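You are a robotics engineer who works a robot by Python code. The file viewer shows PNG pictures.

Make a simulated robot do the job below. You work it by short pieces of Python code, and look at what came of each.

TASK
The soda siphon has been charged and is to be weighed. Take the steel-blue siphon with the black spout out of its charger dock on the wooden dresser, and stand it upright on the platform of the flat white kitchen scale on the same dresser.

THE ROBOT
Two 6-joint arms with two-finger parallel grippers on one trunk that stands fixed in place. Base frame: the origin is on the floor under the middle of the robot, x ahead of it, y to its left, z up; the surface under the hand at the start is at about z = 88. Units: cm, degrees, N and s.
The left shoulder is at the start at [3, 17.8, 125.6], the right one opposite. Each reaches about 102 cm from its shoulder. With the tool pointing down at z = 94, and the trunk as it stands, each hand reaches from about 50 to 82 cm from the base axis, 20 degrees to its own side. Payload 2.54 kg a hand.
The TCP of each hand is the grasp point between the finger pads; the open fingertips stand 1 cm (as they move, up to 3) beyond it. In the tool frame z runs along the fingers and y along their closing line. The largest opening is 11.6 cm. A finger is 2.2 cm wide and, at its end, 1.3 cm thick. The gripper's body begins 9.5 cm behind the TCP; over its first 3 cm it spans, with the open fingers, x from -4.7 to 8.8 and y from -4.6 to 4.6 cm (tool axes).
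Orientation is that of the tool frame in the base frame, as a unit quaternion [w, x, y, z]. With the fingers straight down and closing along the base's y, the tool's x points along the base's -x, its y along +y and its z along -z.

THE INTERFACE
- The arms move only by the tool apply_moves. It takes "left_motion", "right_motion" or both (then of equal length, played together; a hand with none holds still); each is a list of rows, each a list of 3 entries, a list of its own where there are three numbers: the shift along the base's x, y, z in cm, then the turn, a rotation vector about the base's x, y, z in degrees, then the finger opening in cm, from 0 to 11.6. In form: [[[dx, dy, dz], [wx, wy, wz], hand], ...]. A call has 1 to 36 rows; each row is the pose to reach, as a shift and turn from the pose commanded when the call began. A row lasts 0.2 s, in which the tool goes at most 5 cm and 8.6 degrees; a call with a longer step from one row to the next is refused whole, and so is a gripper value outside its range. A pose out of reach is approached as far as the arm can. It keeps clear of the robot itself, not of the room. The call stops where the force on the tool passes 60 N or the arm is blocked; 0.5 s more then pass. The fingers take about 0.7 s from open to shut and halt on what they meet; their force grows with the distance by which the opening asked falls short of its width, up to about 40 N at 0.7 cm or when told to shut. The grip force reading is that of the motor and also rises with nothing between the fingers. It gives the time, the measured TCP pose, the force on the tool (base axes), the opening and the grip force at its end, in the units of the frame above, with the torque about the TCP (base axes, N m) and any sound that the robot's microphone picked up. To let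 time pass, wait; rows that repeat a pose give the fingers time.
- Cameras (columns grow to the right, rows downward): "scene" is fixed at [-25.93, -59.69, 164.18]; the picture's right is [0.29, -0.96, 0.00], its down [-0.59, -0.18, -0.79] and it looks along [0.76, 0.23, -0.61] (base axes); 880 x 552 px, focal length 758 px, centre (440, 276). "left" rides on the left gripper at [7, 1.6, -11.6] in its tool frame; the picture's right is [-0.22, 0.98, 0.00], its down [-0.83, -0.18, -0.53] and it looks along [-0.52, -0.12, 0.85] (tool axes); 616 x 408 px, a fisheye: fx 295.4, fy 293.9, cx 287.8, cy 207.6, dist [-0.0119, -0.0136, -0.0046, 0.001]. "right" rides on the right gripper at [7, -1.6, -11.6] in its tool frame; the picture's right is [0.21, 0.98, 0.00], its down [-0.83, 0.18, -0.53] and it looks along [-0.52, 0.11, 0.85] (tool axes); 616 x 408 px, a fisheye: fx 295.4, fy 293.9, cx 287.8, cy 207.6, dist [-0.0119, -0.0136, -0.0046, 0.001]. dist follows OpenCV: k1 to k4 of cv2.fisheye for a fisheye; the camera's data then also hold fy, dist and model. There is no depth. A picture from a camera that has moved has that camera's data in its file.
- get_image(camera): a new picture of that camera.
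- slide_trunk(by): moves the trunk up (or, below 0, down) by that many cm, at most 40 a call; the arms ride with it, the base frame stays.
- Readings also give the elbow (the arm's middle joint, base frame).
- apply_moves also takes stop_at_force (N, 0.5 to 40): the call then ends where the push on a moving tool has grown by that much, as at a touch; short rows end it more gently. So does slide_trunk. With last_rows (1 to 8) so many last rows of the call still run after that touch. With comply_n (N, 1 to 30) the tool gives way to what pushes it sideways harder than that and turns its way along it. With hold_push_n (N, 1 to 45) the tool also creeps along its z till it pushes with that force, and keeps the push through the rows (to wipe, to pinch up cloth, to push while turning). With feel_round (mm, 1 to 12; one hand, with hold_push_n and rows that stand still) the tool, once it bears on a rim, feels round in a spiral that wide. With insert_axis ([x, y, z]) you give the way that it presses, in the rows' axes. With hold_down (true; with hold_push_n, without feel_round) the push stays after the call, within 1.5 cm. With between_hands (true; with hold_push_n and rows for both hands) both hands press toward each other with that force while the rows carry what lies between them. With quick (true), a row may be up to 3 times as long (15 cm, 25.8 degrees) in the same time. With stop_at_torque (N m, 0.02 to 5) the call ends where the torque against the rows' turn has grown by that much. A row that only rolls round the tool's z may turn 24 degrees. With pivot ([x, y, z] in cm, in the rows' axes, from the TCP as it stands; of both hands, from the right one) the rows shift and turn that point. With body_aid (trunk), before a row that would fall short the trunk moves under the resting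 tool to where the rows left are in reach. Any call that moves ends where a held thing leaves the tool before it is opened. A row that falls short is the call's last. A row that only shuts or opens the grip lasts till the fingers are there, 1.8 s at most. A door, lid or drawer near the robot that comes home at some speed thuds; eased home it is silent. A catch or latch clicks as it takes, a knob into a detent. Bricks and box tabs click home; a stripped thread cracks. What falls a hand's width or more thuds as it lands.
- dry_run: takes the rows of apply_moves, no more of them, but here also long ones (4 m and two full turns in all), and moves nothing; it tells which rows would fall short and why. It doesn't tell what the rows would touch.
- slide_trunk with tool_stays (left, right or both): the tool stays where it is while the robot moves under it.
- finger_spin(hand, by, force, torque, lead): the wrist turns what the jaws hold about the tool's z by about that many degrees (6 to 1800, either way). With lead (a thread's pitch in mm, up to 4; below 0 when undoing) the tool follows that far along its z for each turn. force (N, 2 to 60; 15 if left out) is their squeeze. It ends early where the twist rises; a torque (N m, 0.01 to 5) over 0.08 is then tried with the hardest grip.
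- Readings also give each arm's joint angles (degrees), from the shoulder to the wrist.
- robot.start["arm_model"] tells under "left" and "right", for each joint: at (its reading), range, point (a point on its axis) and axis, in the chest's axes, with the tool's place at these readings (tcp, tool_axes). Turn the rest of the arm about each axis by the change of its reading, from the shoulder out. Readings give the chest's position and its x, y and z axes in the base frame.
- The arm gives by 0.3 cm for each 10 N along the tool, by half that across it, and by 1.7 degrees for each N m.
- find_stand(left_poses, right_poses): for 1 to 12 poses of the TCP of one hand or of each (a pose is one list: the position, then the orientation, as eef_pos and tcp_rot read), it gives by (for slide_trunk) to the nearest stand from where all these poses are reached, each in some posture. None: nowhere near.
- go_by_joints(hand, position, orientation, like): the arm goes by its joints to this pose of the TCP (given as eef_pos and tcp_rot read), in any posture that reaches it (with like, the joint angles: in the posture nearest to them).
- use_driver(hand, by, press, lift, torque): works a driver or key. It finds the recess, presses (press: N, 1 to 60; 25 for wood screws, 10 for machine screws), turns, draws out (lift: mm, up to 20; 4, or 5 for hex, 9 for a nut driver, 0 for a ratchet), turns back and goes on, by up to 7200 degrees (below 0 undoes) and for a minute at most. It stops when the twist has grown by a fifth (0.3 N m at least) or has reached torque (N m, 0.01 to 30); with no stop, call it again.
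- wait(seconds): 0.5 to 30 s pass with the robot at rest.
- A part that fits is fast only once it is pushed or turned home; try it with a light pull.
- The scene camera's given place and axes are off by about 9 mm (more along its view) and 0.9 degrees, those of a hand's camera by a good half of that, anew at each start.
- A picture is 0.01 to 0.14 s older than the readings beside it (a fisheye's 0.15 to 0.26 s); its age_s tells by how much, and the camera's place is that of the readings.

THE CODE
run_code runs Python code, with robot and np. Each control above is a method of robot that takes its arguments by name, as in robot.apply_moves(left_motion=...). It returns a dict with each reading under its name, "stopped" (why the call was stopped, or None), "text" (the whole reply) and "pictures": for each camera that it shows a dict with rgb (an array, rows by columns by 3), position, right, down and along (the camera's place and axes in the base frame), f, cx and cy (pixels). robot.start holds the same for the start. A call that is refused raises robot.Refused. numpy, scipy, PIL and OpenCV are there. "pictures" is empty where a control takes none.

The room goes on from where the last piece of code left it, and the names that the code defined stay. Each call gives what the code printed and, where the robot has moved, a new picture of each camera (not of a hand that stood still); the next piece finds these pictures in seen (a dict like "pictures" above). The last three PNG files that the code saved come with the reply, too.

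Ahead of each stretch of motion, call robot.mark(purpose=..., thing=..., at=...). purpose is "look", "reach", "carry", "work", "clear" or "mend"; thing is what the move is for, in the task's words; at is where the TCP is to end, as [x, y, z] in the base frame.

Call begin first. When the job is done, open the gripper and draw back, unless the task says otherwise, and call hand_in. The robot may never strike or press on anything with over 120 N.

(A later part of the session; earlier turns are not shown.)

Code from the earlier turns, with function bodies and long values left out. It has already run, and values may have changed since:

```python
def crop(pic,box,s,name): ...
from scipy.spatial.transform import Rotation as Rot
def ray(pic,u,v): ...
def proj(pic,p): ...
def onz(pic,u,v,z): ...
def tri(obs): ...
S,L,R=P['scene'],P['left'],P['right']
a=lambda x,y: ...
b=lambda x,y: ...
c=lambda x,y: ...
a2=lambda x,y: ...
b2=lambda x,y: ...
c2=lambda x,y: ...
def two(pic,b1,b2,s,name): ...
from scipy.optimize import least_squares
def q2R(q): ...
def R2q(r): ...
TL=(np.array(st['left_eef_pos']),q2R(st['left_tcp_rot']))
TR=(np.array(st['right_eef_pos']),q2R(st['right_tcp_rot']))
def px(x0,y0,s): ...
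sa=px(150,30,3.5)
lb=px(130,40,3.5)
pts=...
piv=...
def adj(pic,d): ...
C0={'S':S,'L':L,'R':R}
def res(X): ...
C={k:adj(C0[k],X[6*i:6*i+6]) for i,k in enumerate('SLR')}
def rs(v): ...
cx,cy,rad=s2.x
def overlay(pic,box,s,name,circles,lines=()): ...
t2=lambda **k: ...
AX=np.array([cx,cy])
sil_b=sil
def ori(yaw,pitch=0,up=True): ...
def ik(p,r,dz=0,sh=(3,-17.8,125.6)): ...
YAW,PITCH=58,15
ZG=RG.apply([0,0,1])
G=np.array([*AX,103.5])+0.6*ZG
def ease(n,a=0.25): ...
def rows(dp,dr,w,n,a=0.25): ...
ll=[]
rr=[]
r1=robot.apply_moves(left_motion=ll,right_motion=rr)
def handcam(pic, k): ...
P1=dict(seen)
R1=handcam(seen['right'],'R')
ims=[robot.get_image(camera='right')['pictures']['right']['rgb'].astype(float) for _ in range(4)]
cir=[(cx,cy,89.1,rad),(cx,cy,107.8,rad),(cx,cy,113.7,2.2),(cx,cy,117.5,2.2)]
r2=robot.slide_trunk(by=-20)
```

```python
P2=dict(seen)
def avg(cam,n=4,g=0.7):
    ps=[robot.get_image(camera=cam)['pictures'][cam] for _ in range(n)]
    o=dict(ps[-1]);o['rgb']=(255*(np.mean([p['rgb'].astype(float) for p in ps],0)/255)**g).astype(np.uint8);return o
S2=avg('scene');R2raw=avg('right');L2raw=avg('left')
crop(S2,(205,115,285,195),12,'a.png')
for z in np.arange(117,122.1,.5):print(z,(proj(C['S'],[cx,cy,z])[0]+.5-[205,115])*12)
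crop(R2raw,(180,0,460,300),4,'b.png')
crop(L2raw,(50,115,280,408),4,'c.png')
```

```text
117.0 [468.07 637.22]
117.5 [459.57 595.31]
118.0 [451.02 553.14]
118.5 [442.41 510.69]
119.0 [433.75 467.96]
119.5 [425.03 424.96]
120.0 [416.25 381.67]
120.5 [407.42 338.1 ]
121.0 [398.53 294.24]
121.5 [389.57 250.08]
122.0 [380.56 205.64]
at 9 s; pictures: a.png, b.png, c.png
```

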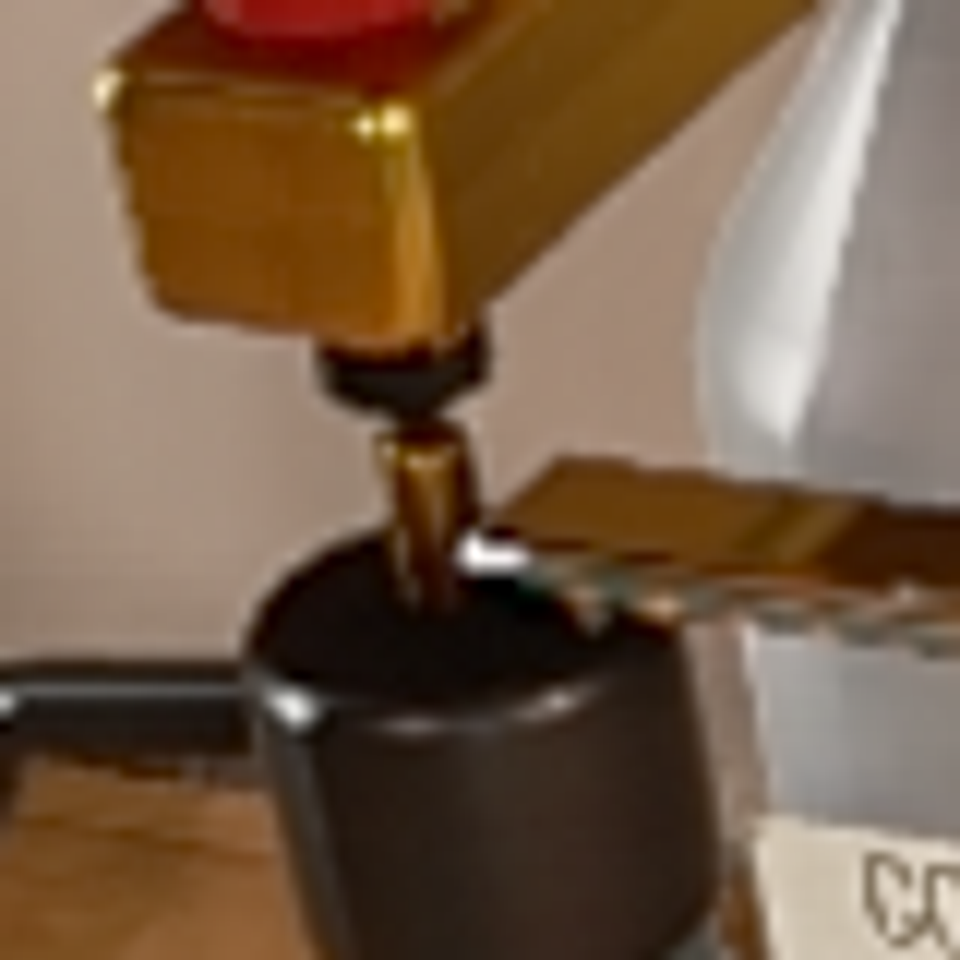

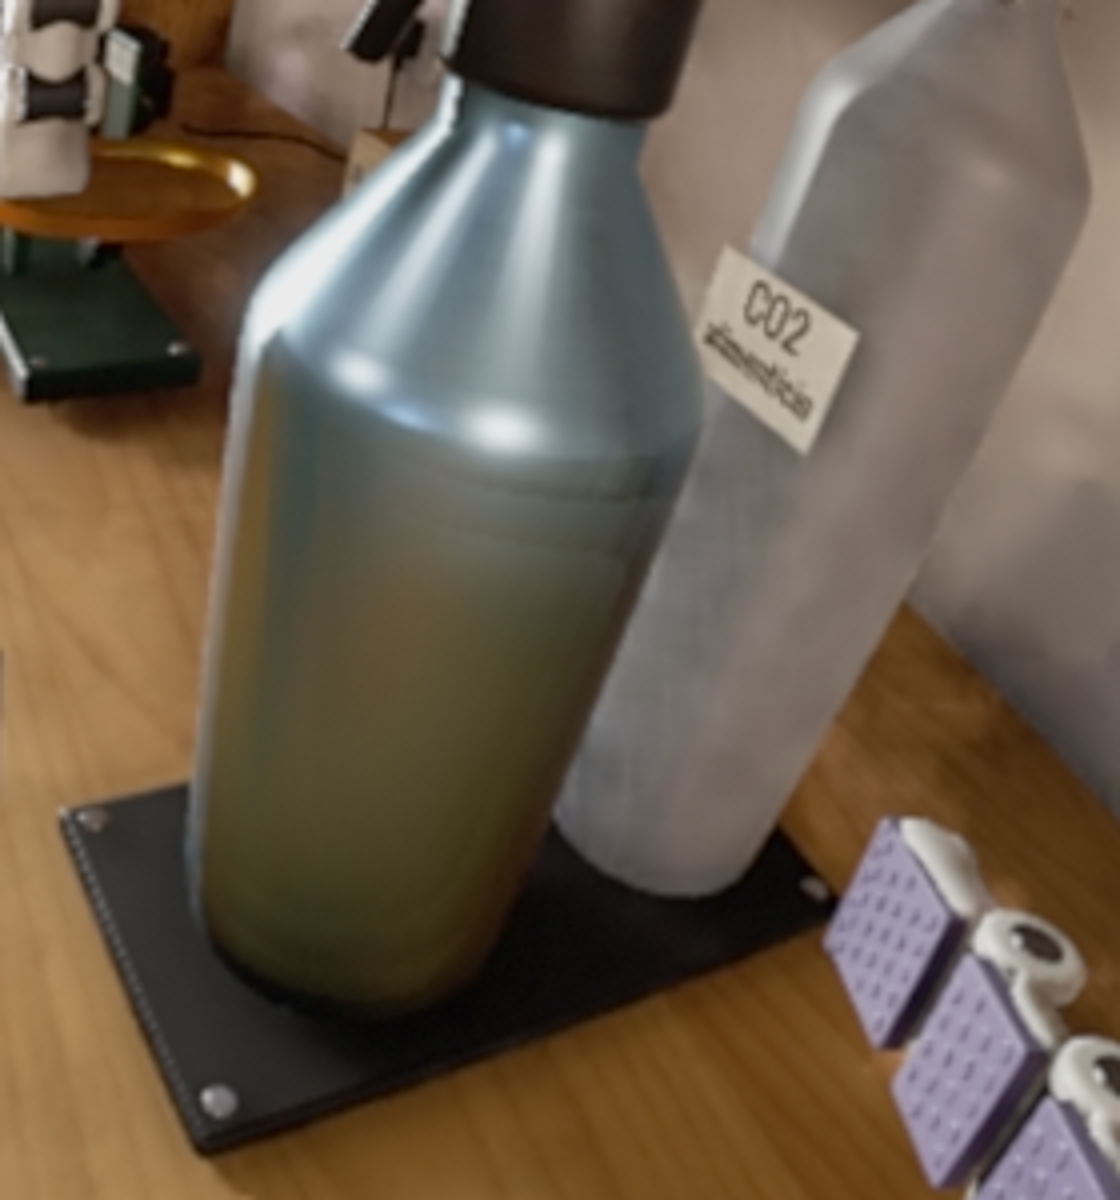

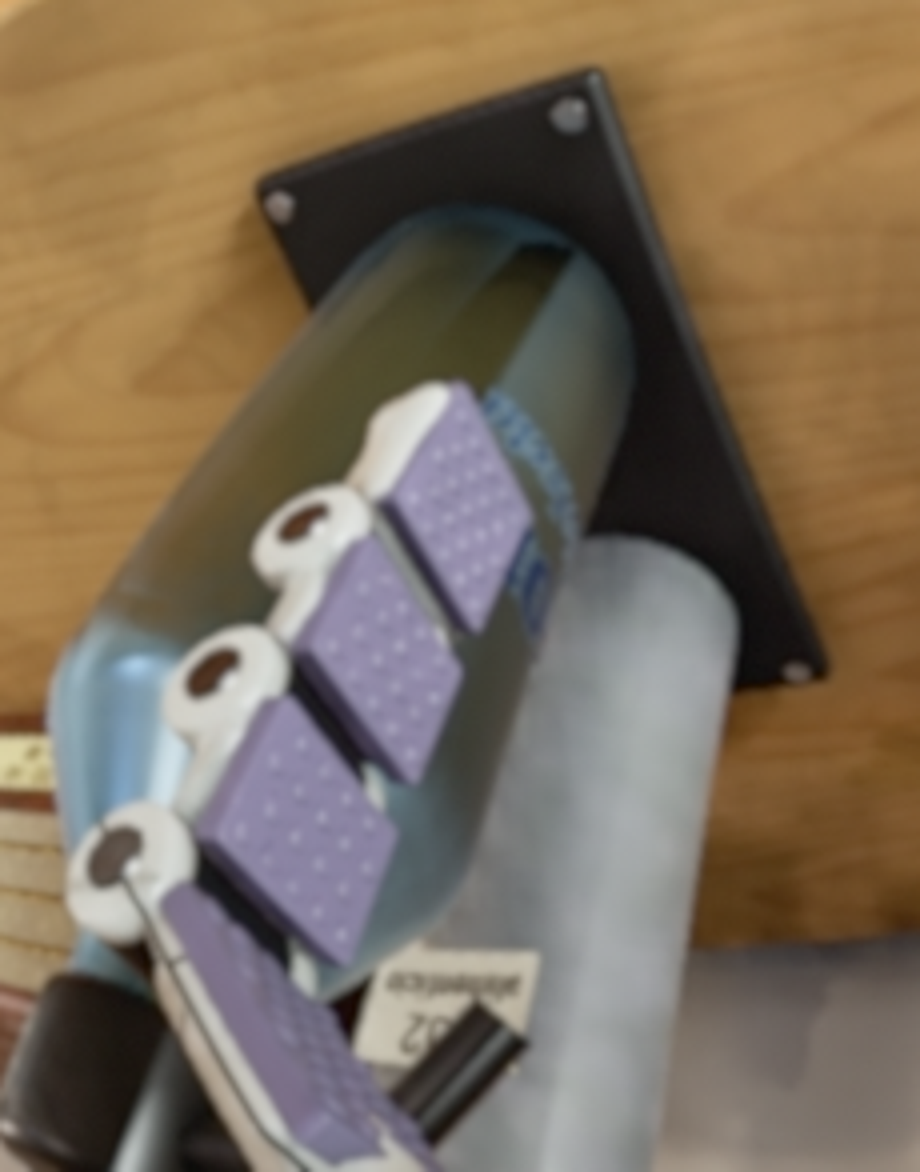

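```python
r1b=px(180,60,4);r2b=px(180,0,4);l2c=px(50,115,4);r1a=px(235,90,8);s2a=px(205,115,12)
V0={'S':S,'L':L,'R':R,'R1':P1['right'],'R2':R2raw,'L2':L2raw}
pts['screwFR'].update(R1=r1b(194,1079),R2=r2b(219,1101),L2=l2c(279,206))
pts['screwFL'].update(R1=r1b(101,870),R2=r2b(92,818),L2=l2c(568,115))
pts['screwBR']={'S':sa(715,853),'R1':r1b(632,900),'R2':r2b(814,888)}
pts['labTL'].update(R2=r2b(727,245));pts['labBR'].update(R2=r2b(806,455));pts['labBL'].update(L2=l2c(541,953))
pts['labTR']={'S':sa(525,550),'R2':r2b(859,334)}
pts['red']={'L':lb(200,1110),'R1':r1a(480,97)}
pts['armFL']={'S':s2a(106,88),'L':lb(281,917),'R1':r1a(246,187)}
pts['spout'].update(R2=r2b(362,50))
silv=sil_b+[('R2',r2b(230,420)),('R2',r2b(208,600)),('R2',r2b(189,780)),('R2',r2b(684,490)),('R2',r2b(618,650)),('R2',r2b(557,800)),
 ('R1',r1b(177,700)),('R1',r1b(168,830)),('R1',r1b(466,770)),('R1',r1b(440,835)),('L2',l2c(305,322)),('L2',l2c(205,455)),('L2',l2c(110,592)),('L2',l2c(610,455)),('L2',l2c(505,745))]
def adjc(pic,d):
    B=np.stack([pic[a] for a in('right','down','along')],1);o=dict(pic)
    o['position']=np.array(pic['position'])+B@d[:3]
    o['right'],o['down'],o['along']=(B@Rot.from_rotvec(np.radians(d[3:6])).as_matrix()).T
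    return o
names=list(pts);vk=['L','R','R1','R2','L2']
def cams(X,extra=True):
    out={}
    for k,pic in V0.items():
        i='SLR'.index(k[0]);d=X[6*i:6*i+6].copy()
        if extra and k in vk: j=vk.index(k);d=d+X[28+6*j:34+6*j]
        out[k]=adjc(pic,d)
    return out
NP=28+30
X0=np.concatenate([np.zeros(18),[1.0,7.06,-1.58,7.1,-4,7.2,-6.4],[cx,cy,5],np.zeros(30)]+[tri([(V0[k],*uv) for k,uv in pts[n].items()])[0] for n in names])
def res2(X):
    Cc=cams(X);Cn=cams(X,False)
    r=[X[0:3]/[.5,.5,.9],X[3:6]/0.6,X[6:9]/[.3,.3,.5],X[9:12]/.35,X[12:15]/[.3,.3,.5],X[15:18]/.35,X[28:58]/np.tile([.12,.12,.12,.12,.12,.12],5)]
    g=X[18:25]
    for h,s,i,ob in piv:
        T=TL if h=='L' else TR
        p=T[0]+T[1].apply([g[0],s*g[1+2*i],g[2+2*i]])
        for k,uv in ob.items(): r.append((proj(Cn[k],p)[0]-uv)/(2 if k=='S' else 0.7))
    for j,n in enumerate(names):
        p=X[NP+3*j:NP+3+3*j]
        for k,uv in pts[n].items(): r.append((proj(Cc[k],p)[0]-uv)/0.6)
    for k,uv in silv:
        o,d=ray(Cc[k],*uv);n=np.array([-d[1],d[0]]);n/=np.linalg.norm(n)
        r.append([(abs(n@(X[25:27]-o[:2]))-X[27])/0.08])
    return np.concatenate(r)
sol=least_squares(res2,X0,loss='soft_l1',max_nfev=40);X2=sol.x
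print(X2[:18].reshape(3,6),X2[18:25],'axis',X2[25:28],X2[28:58].reshape(5,6),np.sqrt(np.mean(res2(X2)**2)),np.abs(res2(X2)).max())
for j,n in enumerate(names):print(n,X2[NP+3*j:NP+3+3*j])
# axis from the current right view alone, relative to the hand
Cn=cams(X2,False)
def rs2(v):
    out=[]
    for k,uv in silv:
        if k!='R2':continue
        o,d=ray(Cn[k],*uv);n=np.array([-d[1],d[0]]);n/=np.linalg.norm(n);out.append(abs(n@(v-o[:2]))-X2[27])
    return out
s4_=least_squares(rs2,[cx,cy]);print(s4_.x,s4_.fun)
for A in (AX,X2[25:27],s4_.x):print(q2R(r2['right_tcp_rot']).inv().apply(np.array([*A,103.5])-r2['right_eef_pos']))
```

```text
[[ 0.33 -0.35 -0.47 -0.13 -1.18  0.46]
 [ 0.09 -0.62  0.38 -0.08  0.31  0.51]
 [-0.26 -0.26 -0.97 -0.05  0.01  0.14]] [ 1.43  7.04 -1.98  7.11 -4.36  7.16 -6.76] axis [ 45.82 -10.11   5.01] [[ 0.01 -0.01  0.03 -0.01  0.   -0.03]
 [-0.05 -0.04 -0.    0.01 -0.13 -0.01]
 [ 0.09  0.13  0.12 -0.03  0.06  0.  ]
 [-0.02 -0.12 -0.03  0.04  0.03 -0.07]
 [ 0.02 -0.03 -0.13 -0.02  0.01  0.01]] 0.5801582848036002 2.5016153232967517
screwFR [ 39.4  -15.55  89.6 ]
screwFL [39.34 -4.75 89.63]
T [ 33.33 -70.68  90.07]
logo [ 50.93 -65.14  90.05]
spot [ 40.63 -60.41  90.03]
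d1 [ 34.41 -62.16  90.12]
d2 [ 34.47 -68.15  90.  ]
d3 [ 32.07 -62.2   90.09]
d4 [ 32.12 -68.19  90.  ]
gTL [ 60.69 -30.1  106.85]
gTR [ 60.54 -60.12 106.91]
gBL [ 60.64 -30.18  96.85]
gBR [ 60.76 -60.2   96.76]
dialTL [ 60.62 -36.13  95.08]
dialTR [ 60.76 -54.18  94.96]
dialBL [ 60.22 -36.34  91.77]
dialBR [ 60.59 -54.19  91.39]
spout [ 45.77  -2.14 112.84]
labBL [ 54.18  -7.58 106.58]
labTL [ 54.35  -7.6  110.  ]
labBR [ 54.2  -12.73 106.6 ]
screwBR [ 62.07 -15.64  89.79]
labTR [ 54.48 -12.57 109.99]
red [ 45.79 -10.04 126.18]
armFL [ 44.12  -8.46 124.36]
[ 45.78 -10.24] [-0.03 -0.01  0.04  0.03 -0.02 -0.01]
[-0.06  0.22 14.26]
[-0.11 -0.18 14.05]
[-0.15 -0.14 13.92]
at 9 s; pictures: none, as the robot has not moved
```

```python
AX=np.array([45.93,-10.15])
G=np.array([*AX,103.6])+0.4*ZG
cur=np.array(r2['right_eef_pos'])
rr=rows(G-cur,[0,0,0],11.6,11,0.4)
d=robot.dry_run(right_motion=rr)['text'];print(G,d)
if 'every row' in d:
    robot.mark(purpose="reach",thing="steel-blue siphon with the black spout",at=G.round(1).tolist())
    r3=robot.apply_moves(right_motion=rr);print(r3['text'])
```

```text
[ 46.13  -9.82 103.5 ] every row is in reach
t: 11.6
left_eef_pos: [38.63, 6.31, 109.33]
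left_tcp_rot: [0.0, -0.001, 1.0, 0.001]
left_force: [1.1, 0.4, -1.3]
left_ft_torque: [0.07, -0.01, 0.03]
left_grip_width: 11.6
left_finger_force: 0.0
left_joint angles: [-18.0, -7.5, 0.0, 101.9, -0.1, 90.0, 18.0]
left_elbow: [-1.52, 19.25, 140.8]
right_eef_pos: [46.06, -9.75, 103.53]
right_tcp_rot: [-0.296, 0.693, 0.387, 0.531]
right_force: [0.2, 0.7, -0.3]
right_ft_torque: [-0.02, 0.0, -0.01]
right_grip_width: 11.59
right_finger_force: 0.0
right_joint angles: [21.7, 14.9, 0.0, 155.5, 74.7, 80.3, 92.5]
right_elbow: [11.31, -20.77, 139.84]
right joints allow a turn about the tool's z of: [80.0, -260.0]
trunk travel left (down, up): [-10.4, 43.6]
chest position: [0.23, -0.12, 105.47]
chest axes: [[1.0, 0.0, -0.0018], [0.0, 1.0, 0.0004], [0.0018, -0.0004, 1.0]]
at 12 s; pictures: scene, right
```

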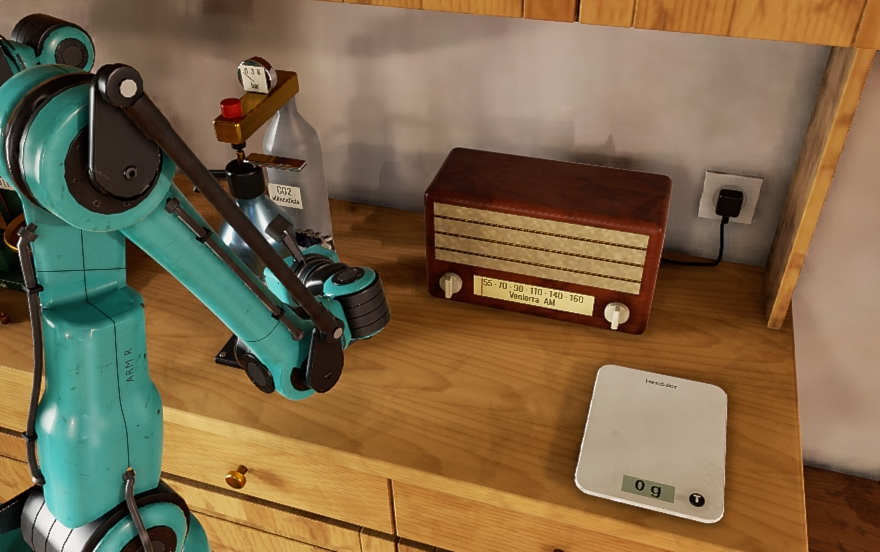

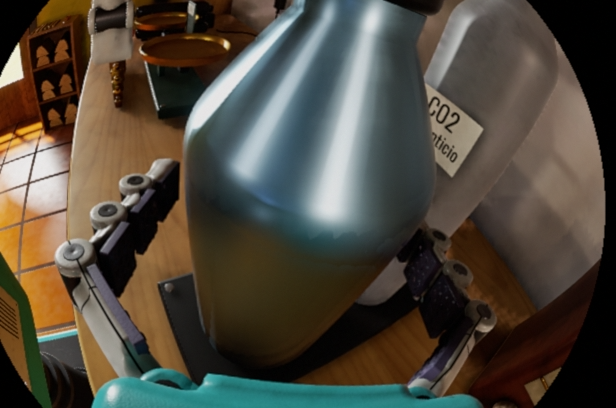

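```python
R3=adjc(avg('right'),X2[12:18])
cir=[(*AX,z,5.0) for z in (90,96,100,103.5,106,108)]+[(*AX,114,2.2)]
overlay(R3,(100,0,520,408),2.5,'a.png',cir)
```

```text
at 12 s; pictures: a.png
```

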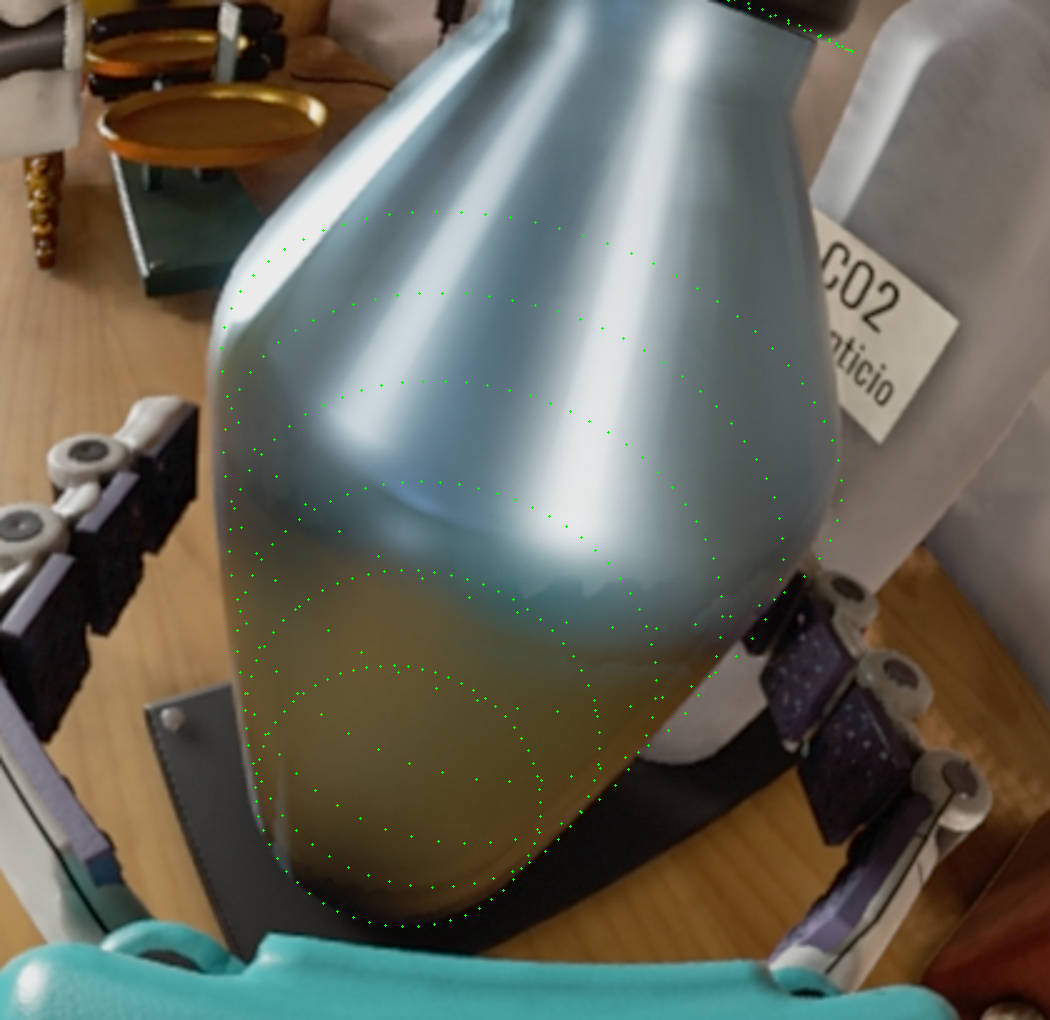

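```python
W=8.6
robot.mark(purpose="reach",thing="steel-blue siphon with the black spout",at=G.round(1).tolist())
r4=robot.apply_moves(right_motion=[[[0,0,0],[0,0,0],W]]);print(r4['text'])
crop(avg('scene'),(205,115,285,195),12,'a.png')
```

```text
t: 12.4
left_eef_pos: [38.63, 6.31, 109.33]
left_tcp_rot: [0.0, -0.001, 1.0, 0.001]
left_force: [-0.6, -0.7, -0.1]
left_mean force: [-0.23, 0.02, 0.16]
left_ft_torque: [0.0, 0.0, 0.0]
left_grip_width: 11.6
left_finger_force: 0.0
left_joint angles: [-18.0, -7.5, 0.0, 101.9, -0.1, 90.0, 18.0]
left_elbow: [-1.52, 19.25, 140.8]
right_eef_pos: [46.07, -9.69, 103.55]
right_tcp_rot: [-0.297, 0.694, 0.386, 0.531]
right_force: [1.1, 0.2, 2.5]
right_mean force: [0.35, -0.35, 0.9]
right_ft_torque: [-0.01, 0.02, -0.08]
right_grip_width: 9.75
right_finger_force: 39.3
right_joint angles: [21.6, 14.8, 0.0, 155.3, 74.7, 80.2, 92.6]
right_elbow: [11.35, -21.27, 139.89]
right joints allow a turn about the tool's z of: [80.0, -260.0]
trunk travel left (down, up): [-10.4, 43.6]
chest position: [0.23, -0.12, 105.48]
chest axes: [[1.0, 0.0, -0.0018], [0.0, 1.0, 0.0004], [0.0018, -0.0004, 1.0]]
at 12 s; pictures: scene, right, a.png
```

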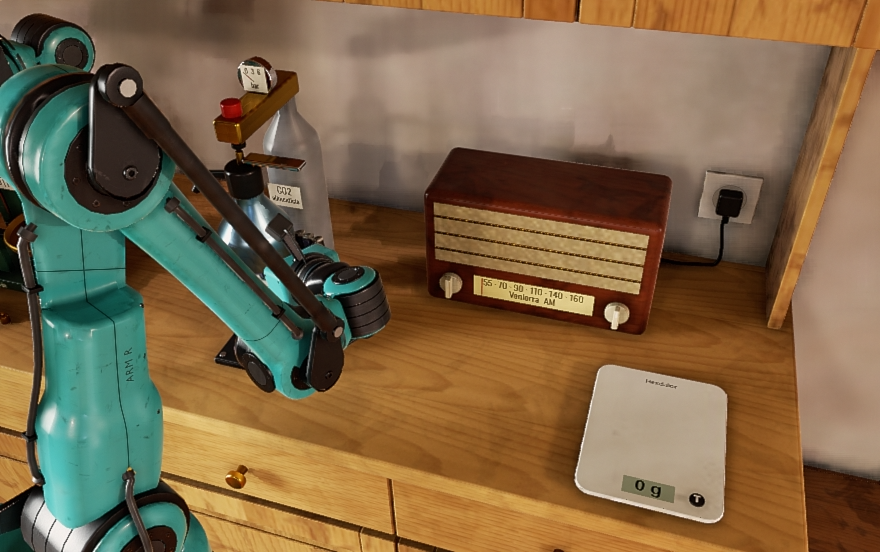

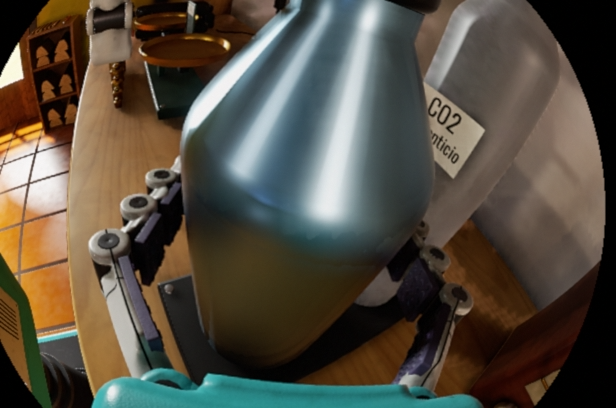

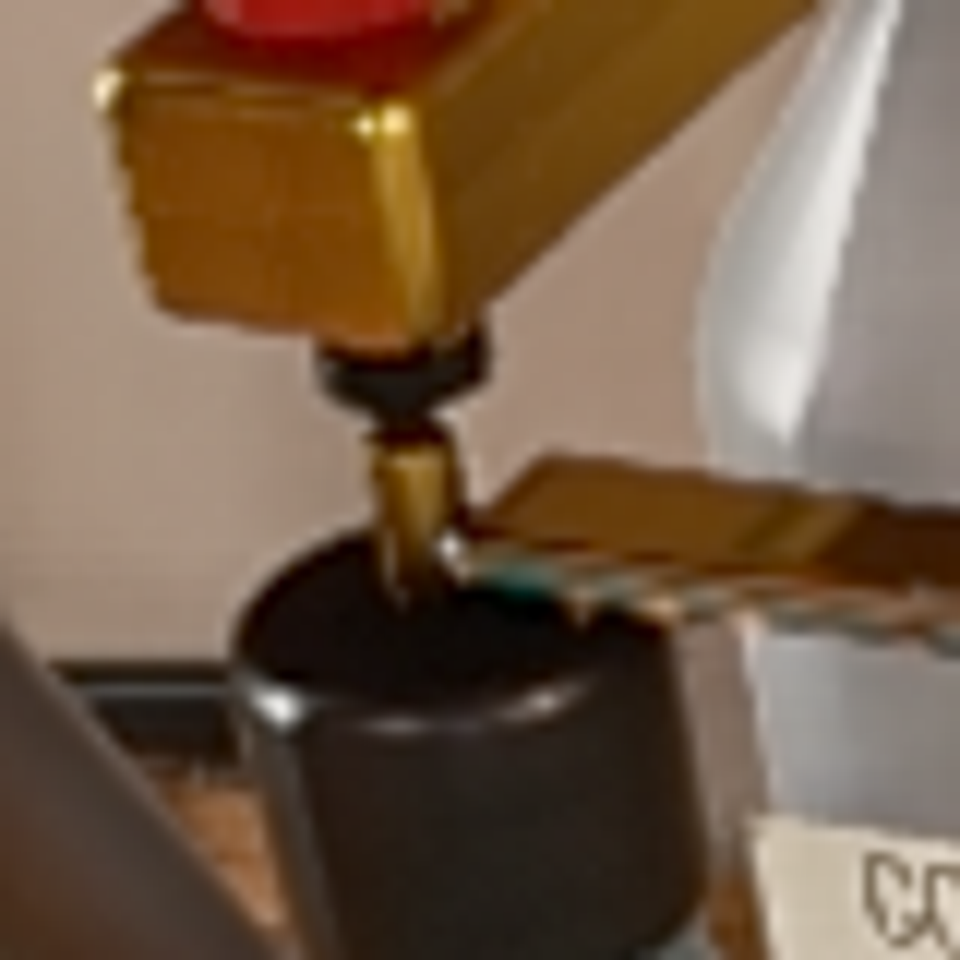

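```python
END=np.array([42.6,-65.25])
robot.mark(purpose="carry",thing="steel-blue siphon with the black spout",at=[43.0,-65.2,104.2])
r5=robot.apply_moves(right_motion=[[[0,0,z],[0,0,0],W] for z in (0.17,0.38,0.5)]);print(r5['text'])
crop(avg('scene'),(205,115,285,195),12,'a.png')
```

```text
t: 13.5
left_eef_pos: [38.66, 6.3, 109.33]
left_tcp_rot: [0.0, -0.001, 1.0, 0.001]
left_force: [0.5, 0.4, -0.5]
left_ft_torque: [0.02, -0.04, -0.04]
left_grip_width: 11.6
left_finger_force: 0.0
left_joint angles: [-18.0, -7.6, 0.0, 101.8, -0.1, 90.0, 18.0]
left_elbow: [-1.51, 19.31, 140.53]
right_eef_pos: [46.13, -9.77, 103.86]
right_tcp_rot: [-0.297, 0.693, 0.387, 0.531]
right_force: [0.2, -0.3, -11.1]
right_ft_torque: [0.0, 0.0, -0.04]
right_grip_width: 9.75
right_finger_force: 40.0
right_joint angles: [21.7, 14.1, 0.0, 154.5, 74.7, 80.3, 92.6]
right_elbow: [11.18, -20.93, 140.04]
right joints allow a turn about the tool's z of: [80.0, -260.0]
trunk travel left (down, up): [-10.4, 43.6]
chest position: [0.24, -0.07, 105.39]
chest axes: [[1.0, 0.0, -0.0024], [0.0, 1.0, 0.0006], [0.0024, -0.0006, 1.0]]
at 13 s; pictures: scene, a.png
```

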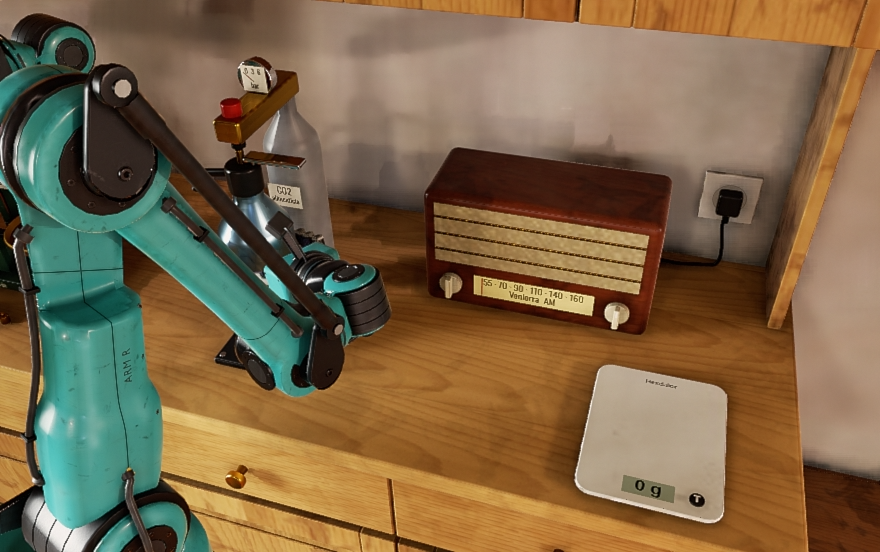

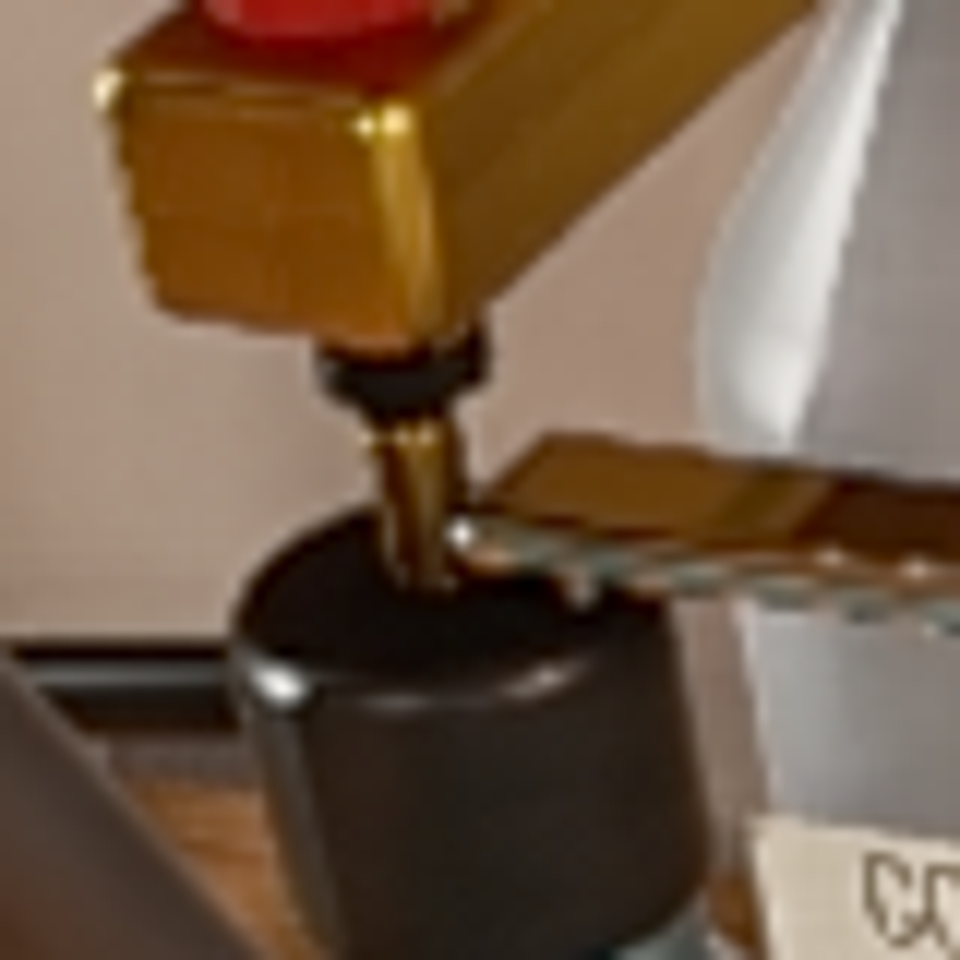

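```python
from scipy.interpolate import PchipInterpolator
END=np.array([42.4,-65.25]);YE=15
cur=np.array(r5['right_eef_pos'])
E=END+0.42*np.array([np.cos(np.radians(YE)),np.sin(np.radians(YE))]);de=E-cur[:2]
wp=np.array([(0,0,0),(-1.06,-1.7,0),(-2,-3.5,.6),(-3.4,-7.5,2),(-4.2,-15,3.8),(-4.2,-30,4.5),(de[0]-.3,-46,4.2),(de[0],de[1]+1.5,2.8),(de[0],de[1],1.9)])
sw_=np.r_[0,np.cumsum(np.linalg.norm(np.diff(wp,axis=0),axis=1))];sp=PchipInterpolator(sw_,wp)
rr=[]
for s in ease(27,0.4)[1:]:
    d_=s*sw_[-1];u=np.clip((d_-4)/(sw_[-1]-5),0,1);u=0.5*u+0.5*(3*u*u-2*u**3)
    rr.append([sp(d_).tolist(),[0,0,float((YE-YAW)*u)],W])
print(np.array([r_[0]+r_[1][2:] for r_ in rr]))
d=robot.dry_run(right_motion=rr)['text'];print(d)
if 'every row' in d:
    robot.mark(purpose="carry",thing="steel-blue siphon with the black spout",at=[float(E[0]),float(E[1]),104.2])
    r6=robot.apply_moves(right_motion=rr);print(r6['text'])
```

```text
[[ -0.11  -0.17   0.    -0.  ]
 [ -0.36  -0.55   0.    -0.  ]
 [ -0.81  -1.27   0.    -0.  ]
 [ -1.44  -2.38   0.14  -0.  ]
 [ -2.19  -3.94   0.75  -0.27]
 [ -3.01  -6.     1.51  -1.41]
 [ -3.58  -8.56   2.32  -3.08]
 [ -4.   -11.58   3.18  -5.31]
 [ -4.2  -14.92   3.79  -8.06]
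 [ -4.2  -18.39   4.06 -11.22]
 [ -4.2  -21.91   4.28 -14.62]
 [ -4.2  -25.45   4.43 -18.17]
 [ -4.2  -28.99   4.5  -21.8 ]
 [ -4.17 -32.52   4.49 -25.42]
 [ -4.07 -36.05   4.46 -28.95]
 [ -3.91 -39.57   4.39 -32.3 ]
 [ -3.75 -42.96   4.3  -35.31]
 [ -3.62 -46.07   4.2  -37.83]
 [ -3.49 -48.86   3.94 -39.8 ]
 [ -3.39 -51.17   3.53 -41.22]
 [ -3.33 -52.92   3.09 -42.19]
 [ -3.32 -54.11   2.71 -42.8 ]
 [ -3.32 -54.83   2.28 -43.  ]
 [ -3.32 -55.21   2.01 -43.  ]
 [ -3.32 -55.35   1.91 -43.  ]
 [ -3.32 -55.37   1.9  -43.  ]]
every row is in reach
t: 19.3
left_eef_pos: [38.71, 6.07, 109.32]
left_tcp_rot: [0.0, -0.001, 1.0, 0.001]
left_force: [0.5, -1.6, -1.2]
left_ft_torque: [-0.02, -0.01, 0.04]
left_grip_width: 11.6
left_finger_force: 0.1
left_joint angles: [-17.7, -7.6, 0.0, 101.9, 0.0, 90.0, 17.7]
left_elbow: [-1.41, 19.19, 140.86]
right_eef_pos: [42.64, -65.18, 105.78]
right_tcp_rot: [-0.084, 0.788, 0.104, 0.601]
right_force: [-0.5, 0.4, -11.4]
right_ft_torque: [-0.02, 0.0, -0.03]
right_grip_width: 9.75
right_finger_force: 39.7
right_joint angles: [72.7, 36.8, 0.0, 130.8, 74.9, 88.1, 90.7]
right_elbow: [9.35, -37.83, 134.01]
right joints allow a turn about the tool's z of: [80.0, -260.0]
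trunk travel left (down, up): [-10.4, 43.6]
chest position: [0.23, -0.39, 105.58]
chest axes: [[1.0, 0.0, -0.0022], [0.0, 1.0, 0.0028], [0.0022, -0.0028, 1.0]]
at 19 s; pictures: scene, right
```

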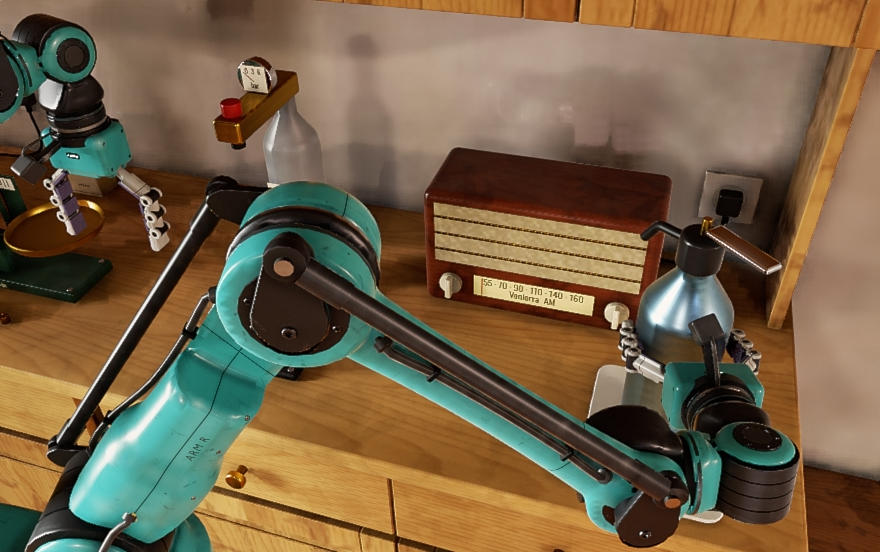

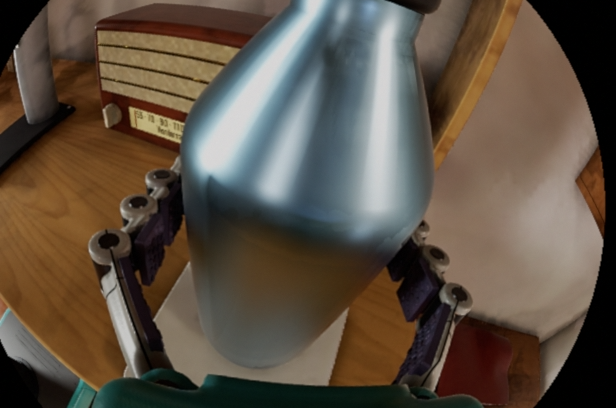

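```python
zs=[-.3,-.7,-1.0,-1.2]+list(-1.2-0.1*np.arange(1,14))
robot.mark(purpose="carry",thing="steel-blue siphon with the black spout",at=[float(E[0]),float(E[1]),104.2])
r7=robot.apply_moves(right_motion=[[[0,0,float(z)],[0,0,0],W] for z in zs],stop_at_force=7);print(r7['text'])
```

```text
t: 22.7
left_eef_pos: [38.7, 6.07, 109.31]
left_tcp_rot: [0.0, -0.001, 1.0, 0.001]
left_force: [0.0, -0.6, 0.1]
left_ft_torque: [0.02, -0.01, -0.01]
left_grip_width: 11.6
left_finger_force: 0.1
left_joint angles: [-17.8, -7.6, 0.0, 101.9, 0.0, 90.0, 17.8]
left_elbow: [-1.51, 19.24, 140.64]
right_eef_pos: [42.72, -65.21, 104.21]
right_tcp_rot: [-0.082, 0.788, 0.104, 0.602]
right_force: [0.0, 0.9, -7.8]
right_ft_torque: [0.01, -0.01, 0.0]
right_grip_width: 9.75
right_finger_force: 39.7
right_joint angles: [72.7, 38.7, 0.0, 133.2, 75.0, 88.0, 90.6]
right_elbow: [9.68, -38.87, 133.1]
right joints allow a turn about the tool's z of: [80.0, -260.0]
trunk travel left (down, up): [-10.4, 43.6]
chest position: [0.21, -0.34, 105.57]
chest axes: [[1.0, 0.0, -0.002], [0.0, 1.0, 0.0024], [0.002, -0.0024, 1.0]]
stopped in row 14 (right hand): the force on the tool changed by as much as was asked; the commanded pose now lies on the row's line, as far along as the tool got
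at 23 s; pictures: scene, right
```

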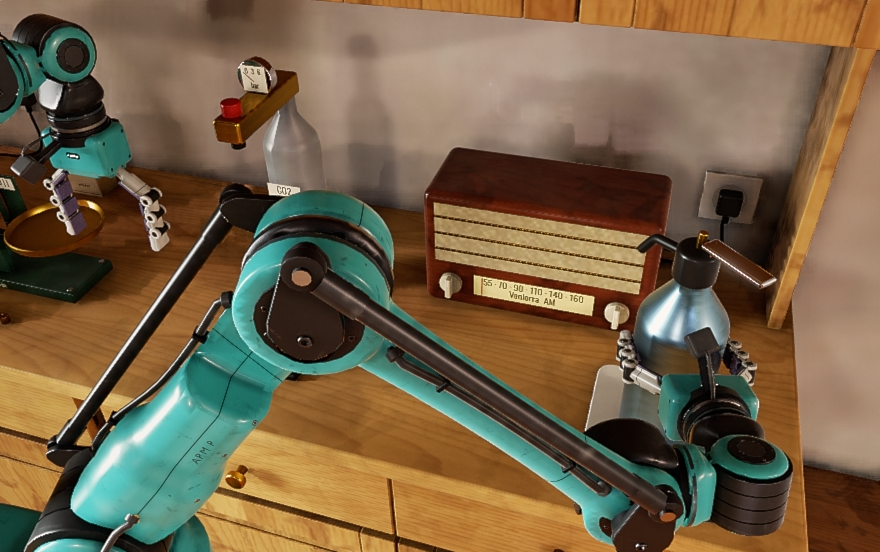

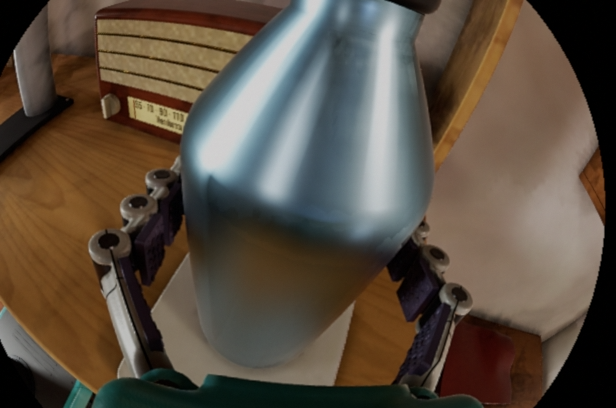

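```python
ZE=q2R(r7['right_tcp_rot']).apply([0,0,1]);back=-14*ZE
rr=rows(back,[0,0,0],11.6,10,0.45)
d=robot.dry_run(right_motion=rr)['text'];print(d)
robot.mark(purpose="clear",thing="steel-blue siphon with the black spout",at=(np.array(r7['right_eef_pos'])+back).round(1).tolist())
r8=robot.apply_moves(right_motion=[[[0,0,-.13],[0,0,0],W],[[0,0,-.13],[0,0,0],11.6]]);print(r8['text'])
if 'every row' in d and r8['right_grip_width']>11.4 and np.linalg.norm(r8['right_force'])<3:
    r9=robot.apply_moves(right_motion=rr);print(r9['text'])
    crop(avg('scene',g=1),(520,190,820,552),3,'a.png')
    R9=adjc(avg('right',g=0.85),X2[12:18])
    overlay(R9,(130,0,480,408),2.5,'b.png',[(42.3,-65.3,z,r_) for z,r_ in((90.3,5),(108.7,5),(114.8,2.2))])
```

```text
every row is in reach
t: 23.6
left_eef_pos: [38.69, 6.1, 109.31]
left_tcp_rot: [0.0, -0.001, 1.0, 0.001]
left_force: [0.7, 0.0, -0.4]
left_ft_torque: [-0.03, 0.04, 0.0]
left_grip_width: 11.6
left_finger_force: 0.1
left_joint angles: [-17.8, -7.5, 0.0, 101.9, 0.0, 90.0, 17.8]
left_elbow: [-1.51, 19.24, 140.64]
right_eef_pos: [42.56, -65.16, 104.03]
right_tcp_rot: [-0.082, 0.787, 0.104, 0.603]
right_force: [0.1, 0.4, -0.1]
right_ft_torque: [0.01, 0.02, 0.02]
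right_grip_width: 11.6
right_finger_force: 0.1
right_joint angles: [72.7, 38.9, 0.0, 133.4, 74.9, 88.0, 90.7]
right_elbow: [9.54, -39.13, 133.05]
right joints allow a turn about the tool's z of: [80.0, -260.0]
trunk travel left (down, up): [-10.4, 43.6]
chest position: [0.2, -0.23, 105.44]
chest axes: [[1.0, 0.0, -0.0017], [0.0, 1.0, 0.0019], [0.0017, -0.0019, 1.0]]
t: 26.6
left_eef_pos: [38.67, 6.11, 109.33]
left_tcp_rot: [0.0, -0.001, 1.0, 0.001]
left_force: [-0.5, -1.2, 0.1]
left_ft_torque: [0.02, -0.01, -0.01]
left_grip_width: 11.6
left_finger_force: 0.1
left_joint angles: [-17.8, -7.5, 0.0, 102.0, 0.0, 90.0, 17.7]
left_elbow: [-1.51, 19.24, 140.64]
right_eef_pos: [29.64, -68.66, 107.7]
right_tcp_rot: [-0.083, 0.788, 0.104, 0.601]
right_force: [0.3, 0.4, -0.6]
right_ft_torque: [-0.03, -0.03, 0.02]
right_grip_width: 11.6
right_finger_force: 0.0
right_joint angles: [86.3, 36.4, 0.0, 127.1, 74.6, 101.1, 87.1]
right_elbow: [4.32, -38.89, 134.43]
right joints allow a turn about the tool's z of: [80.0, -260.0]
trunk travel left (down, up): [-10.4, 43.6]
chest position: [0.15, -0.22, 105.43]
chest axes: [[1.0, 0.0, -0.0013], [0.0, 1.0, 0.0019], [0.0013, -0.0019, 1.0]]
at 27 s; pictures: scene, right, a.png, b.png
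```

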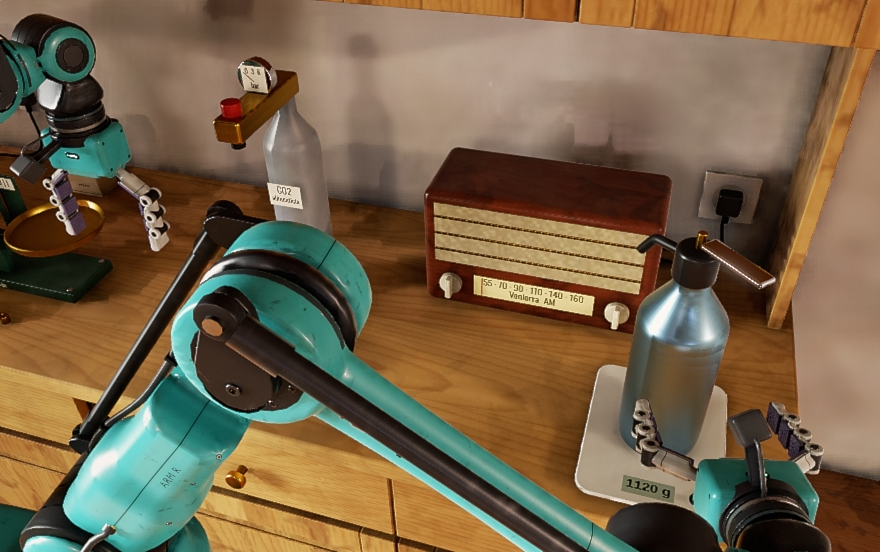

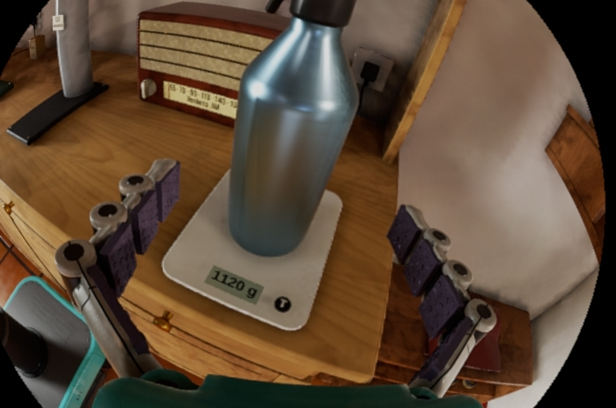

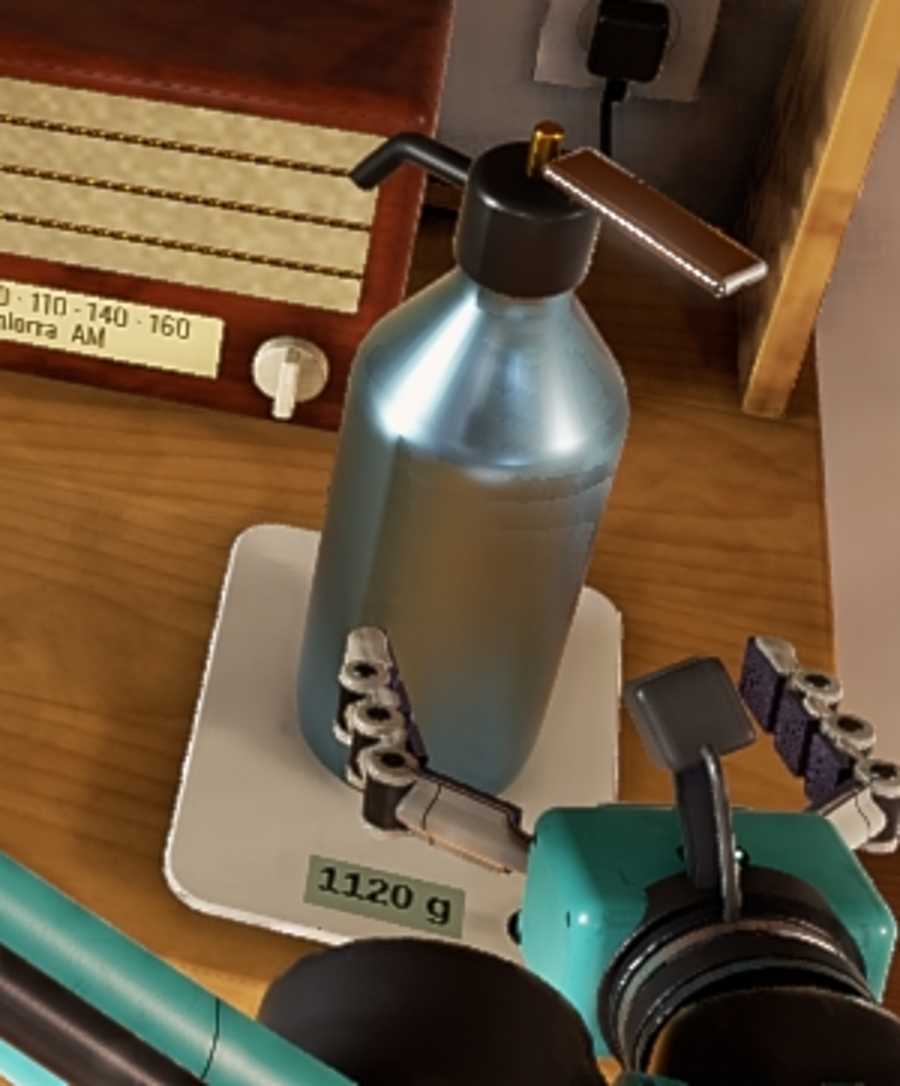

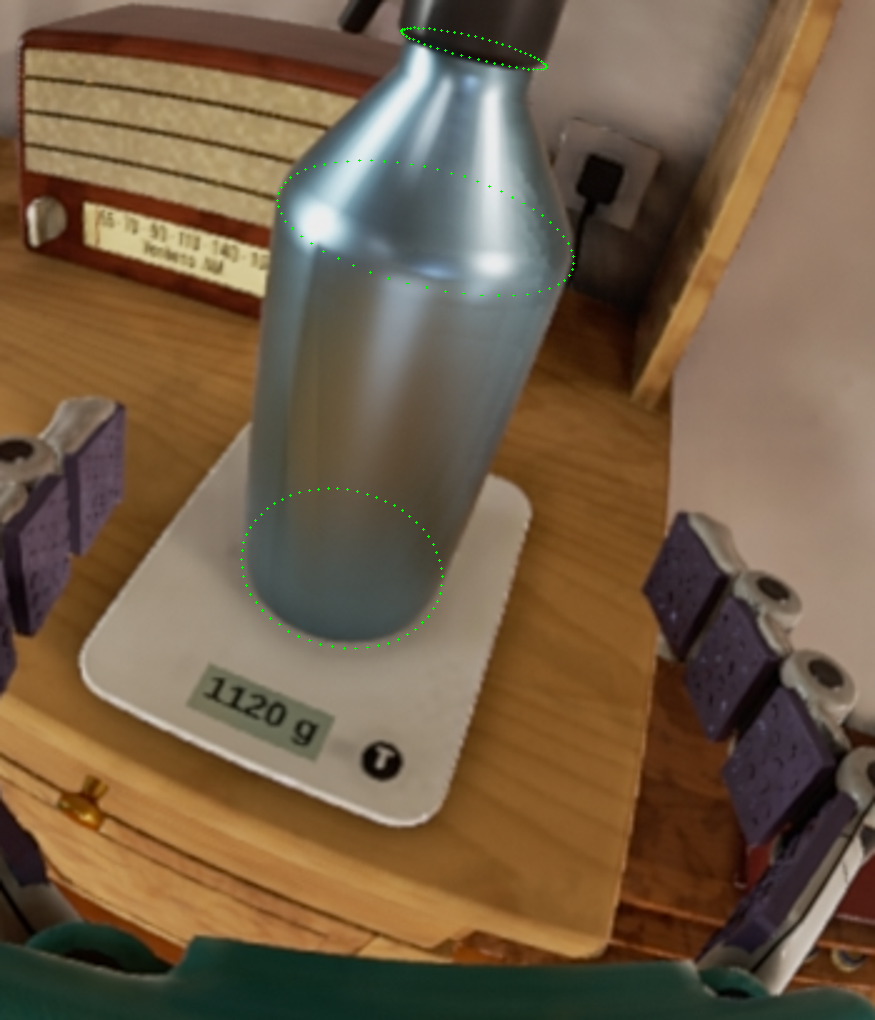

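Request:
hand_in()

```text
Handed in.
```

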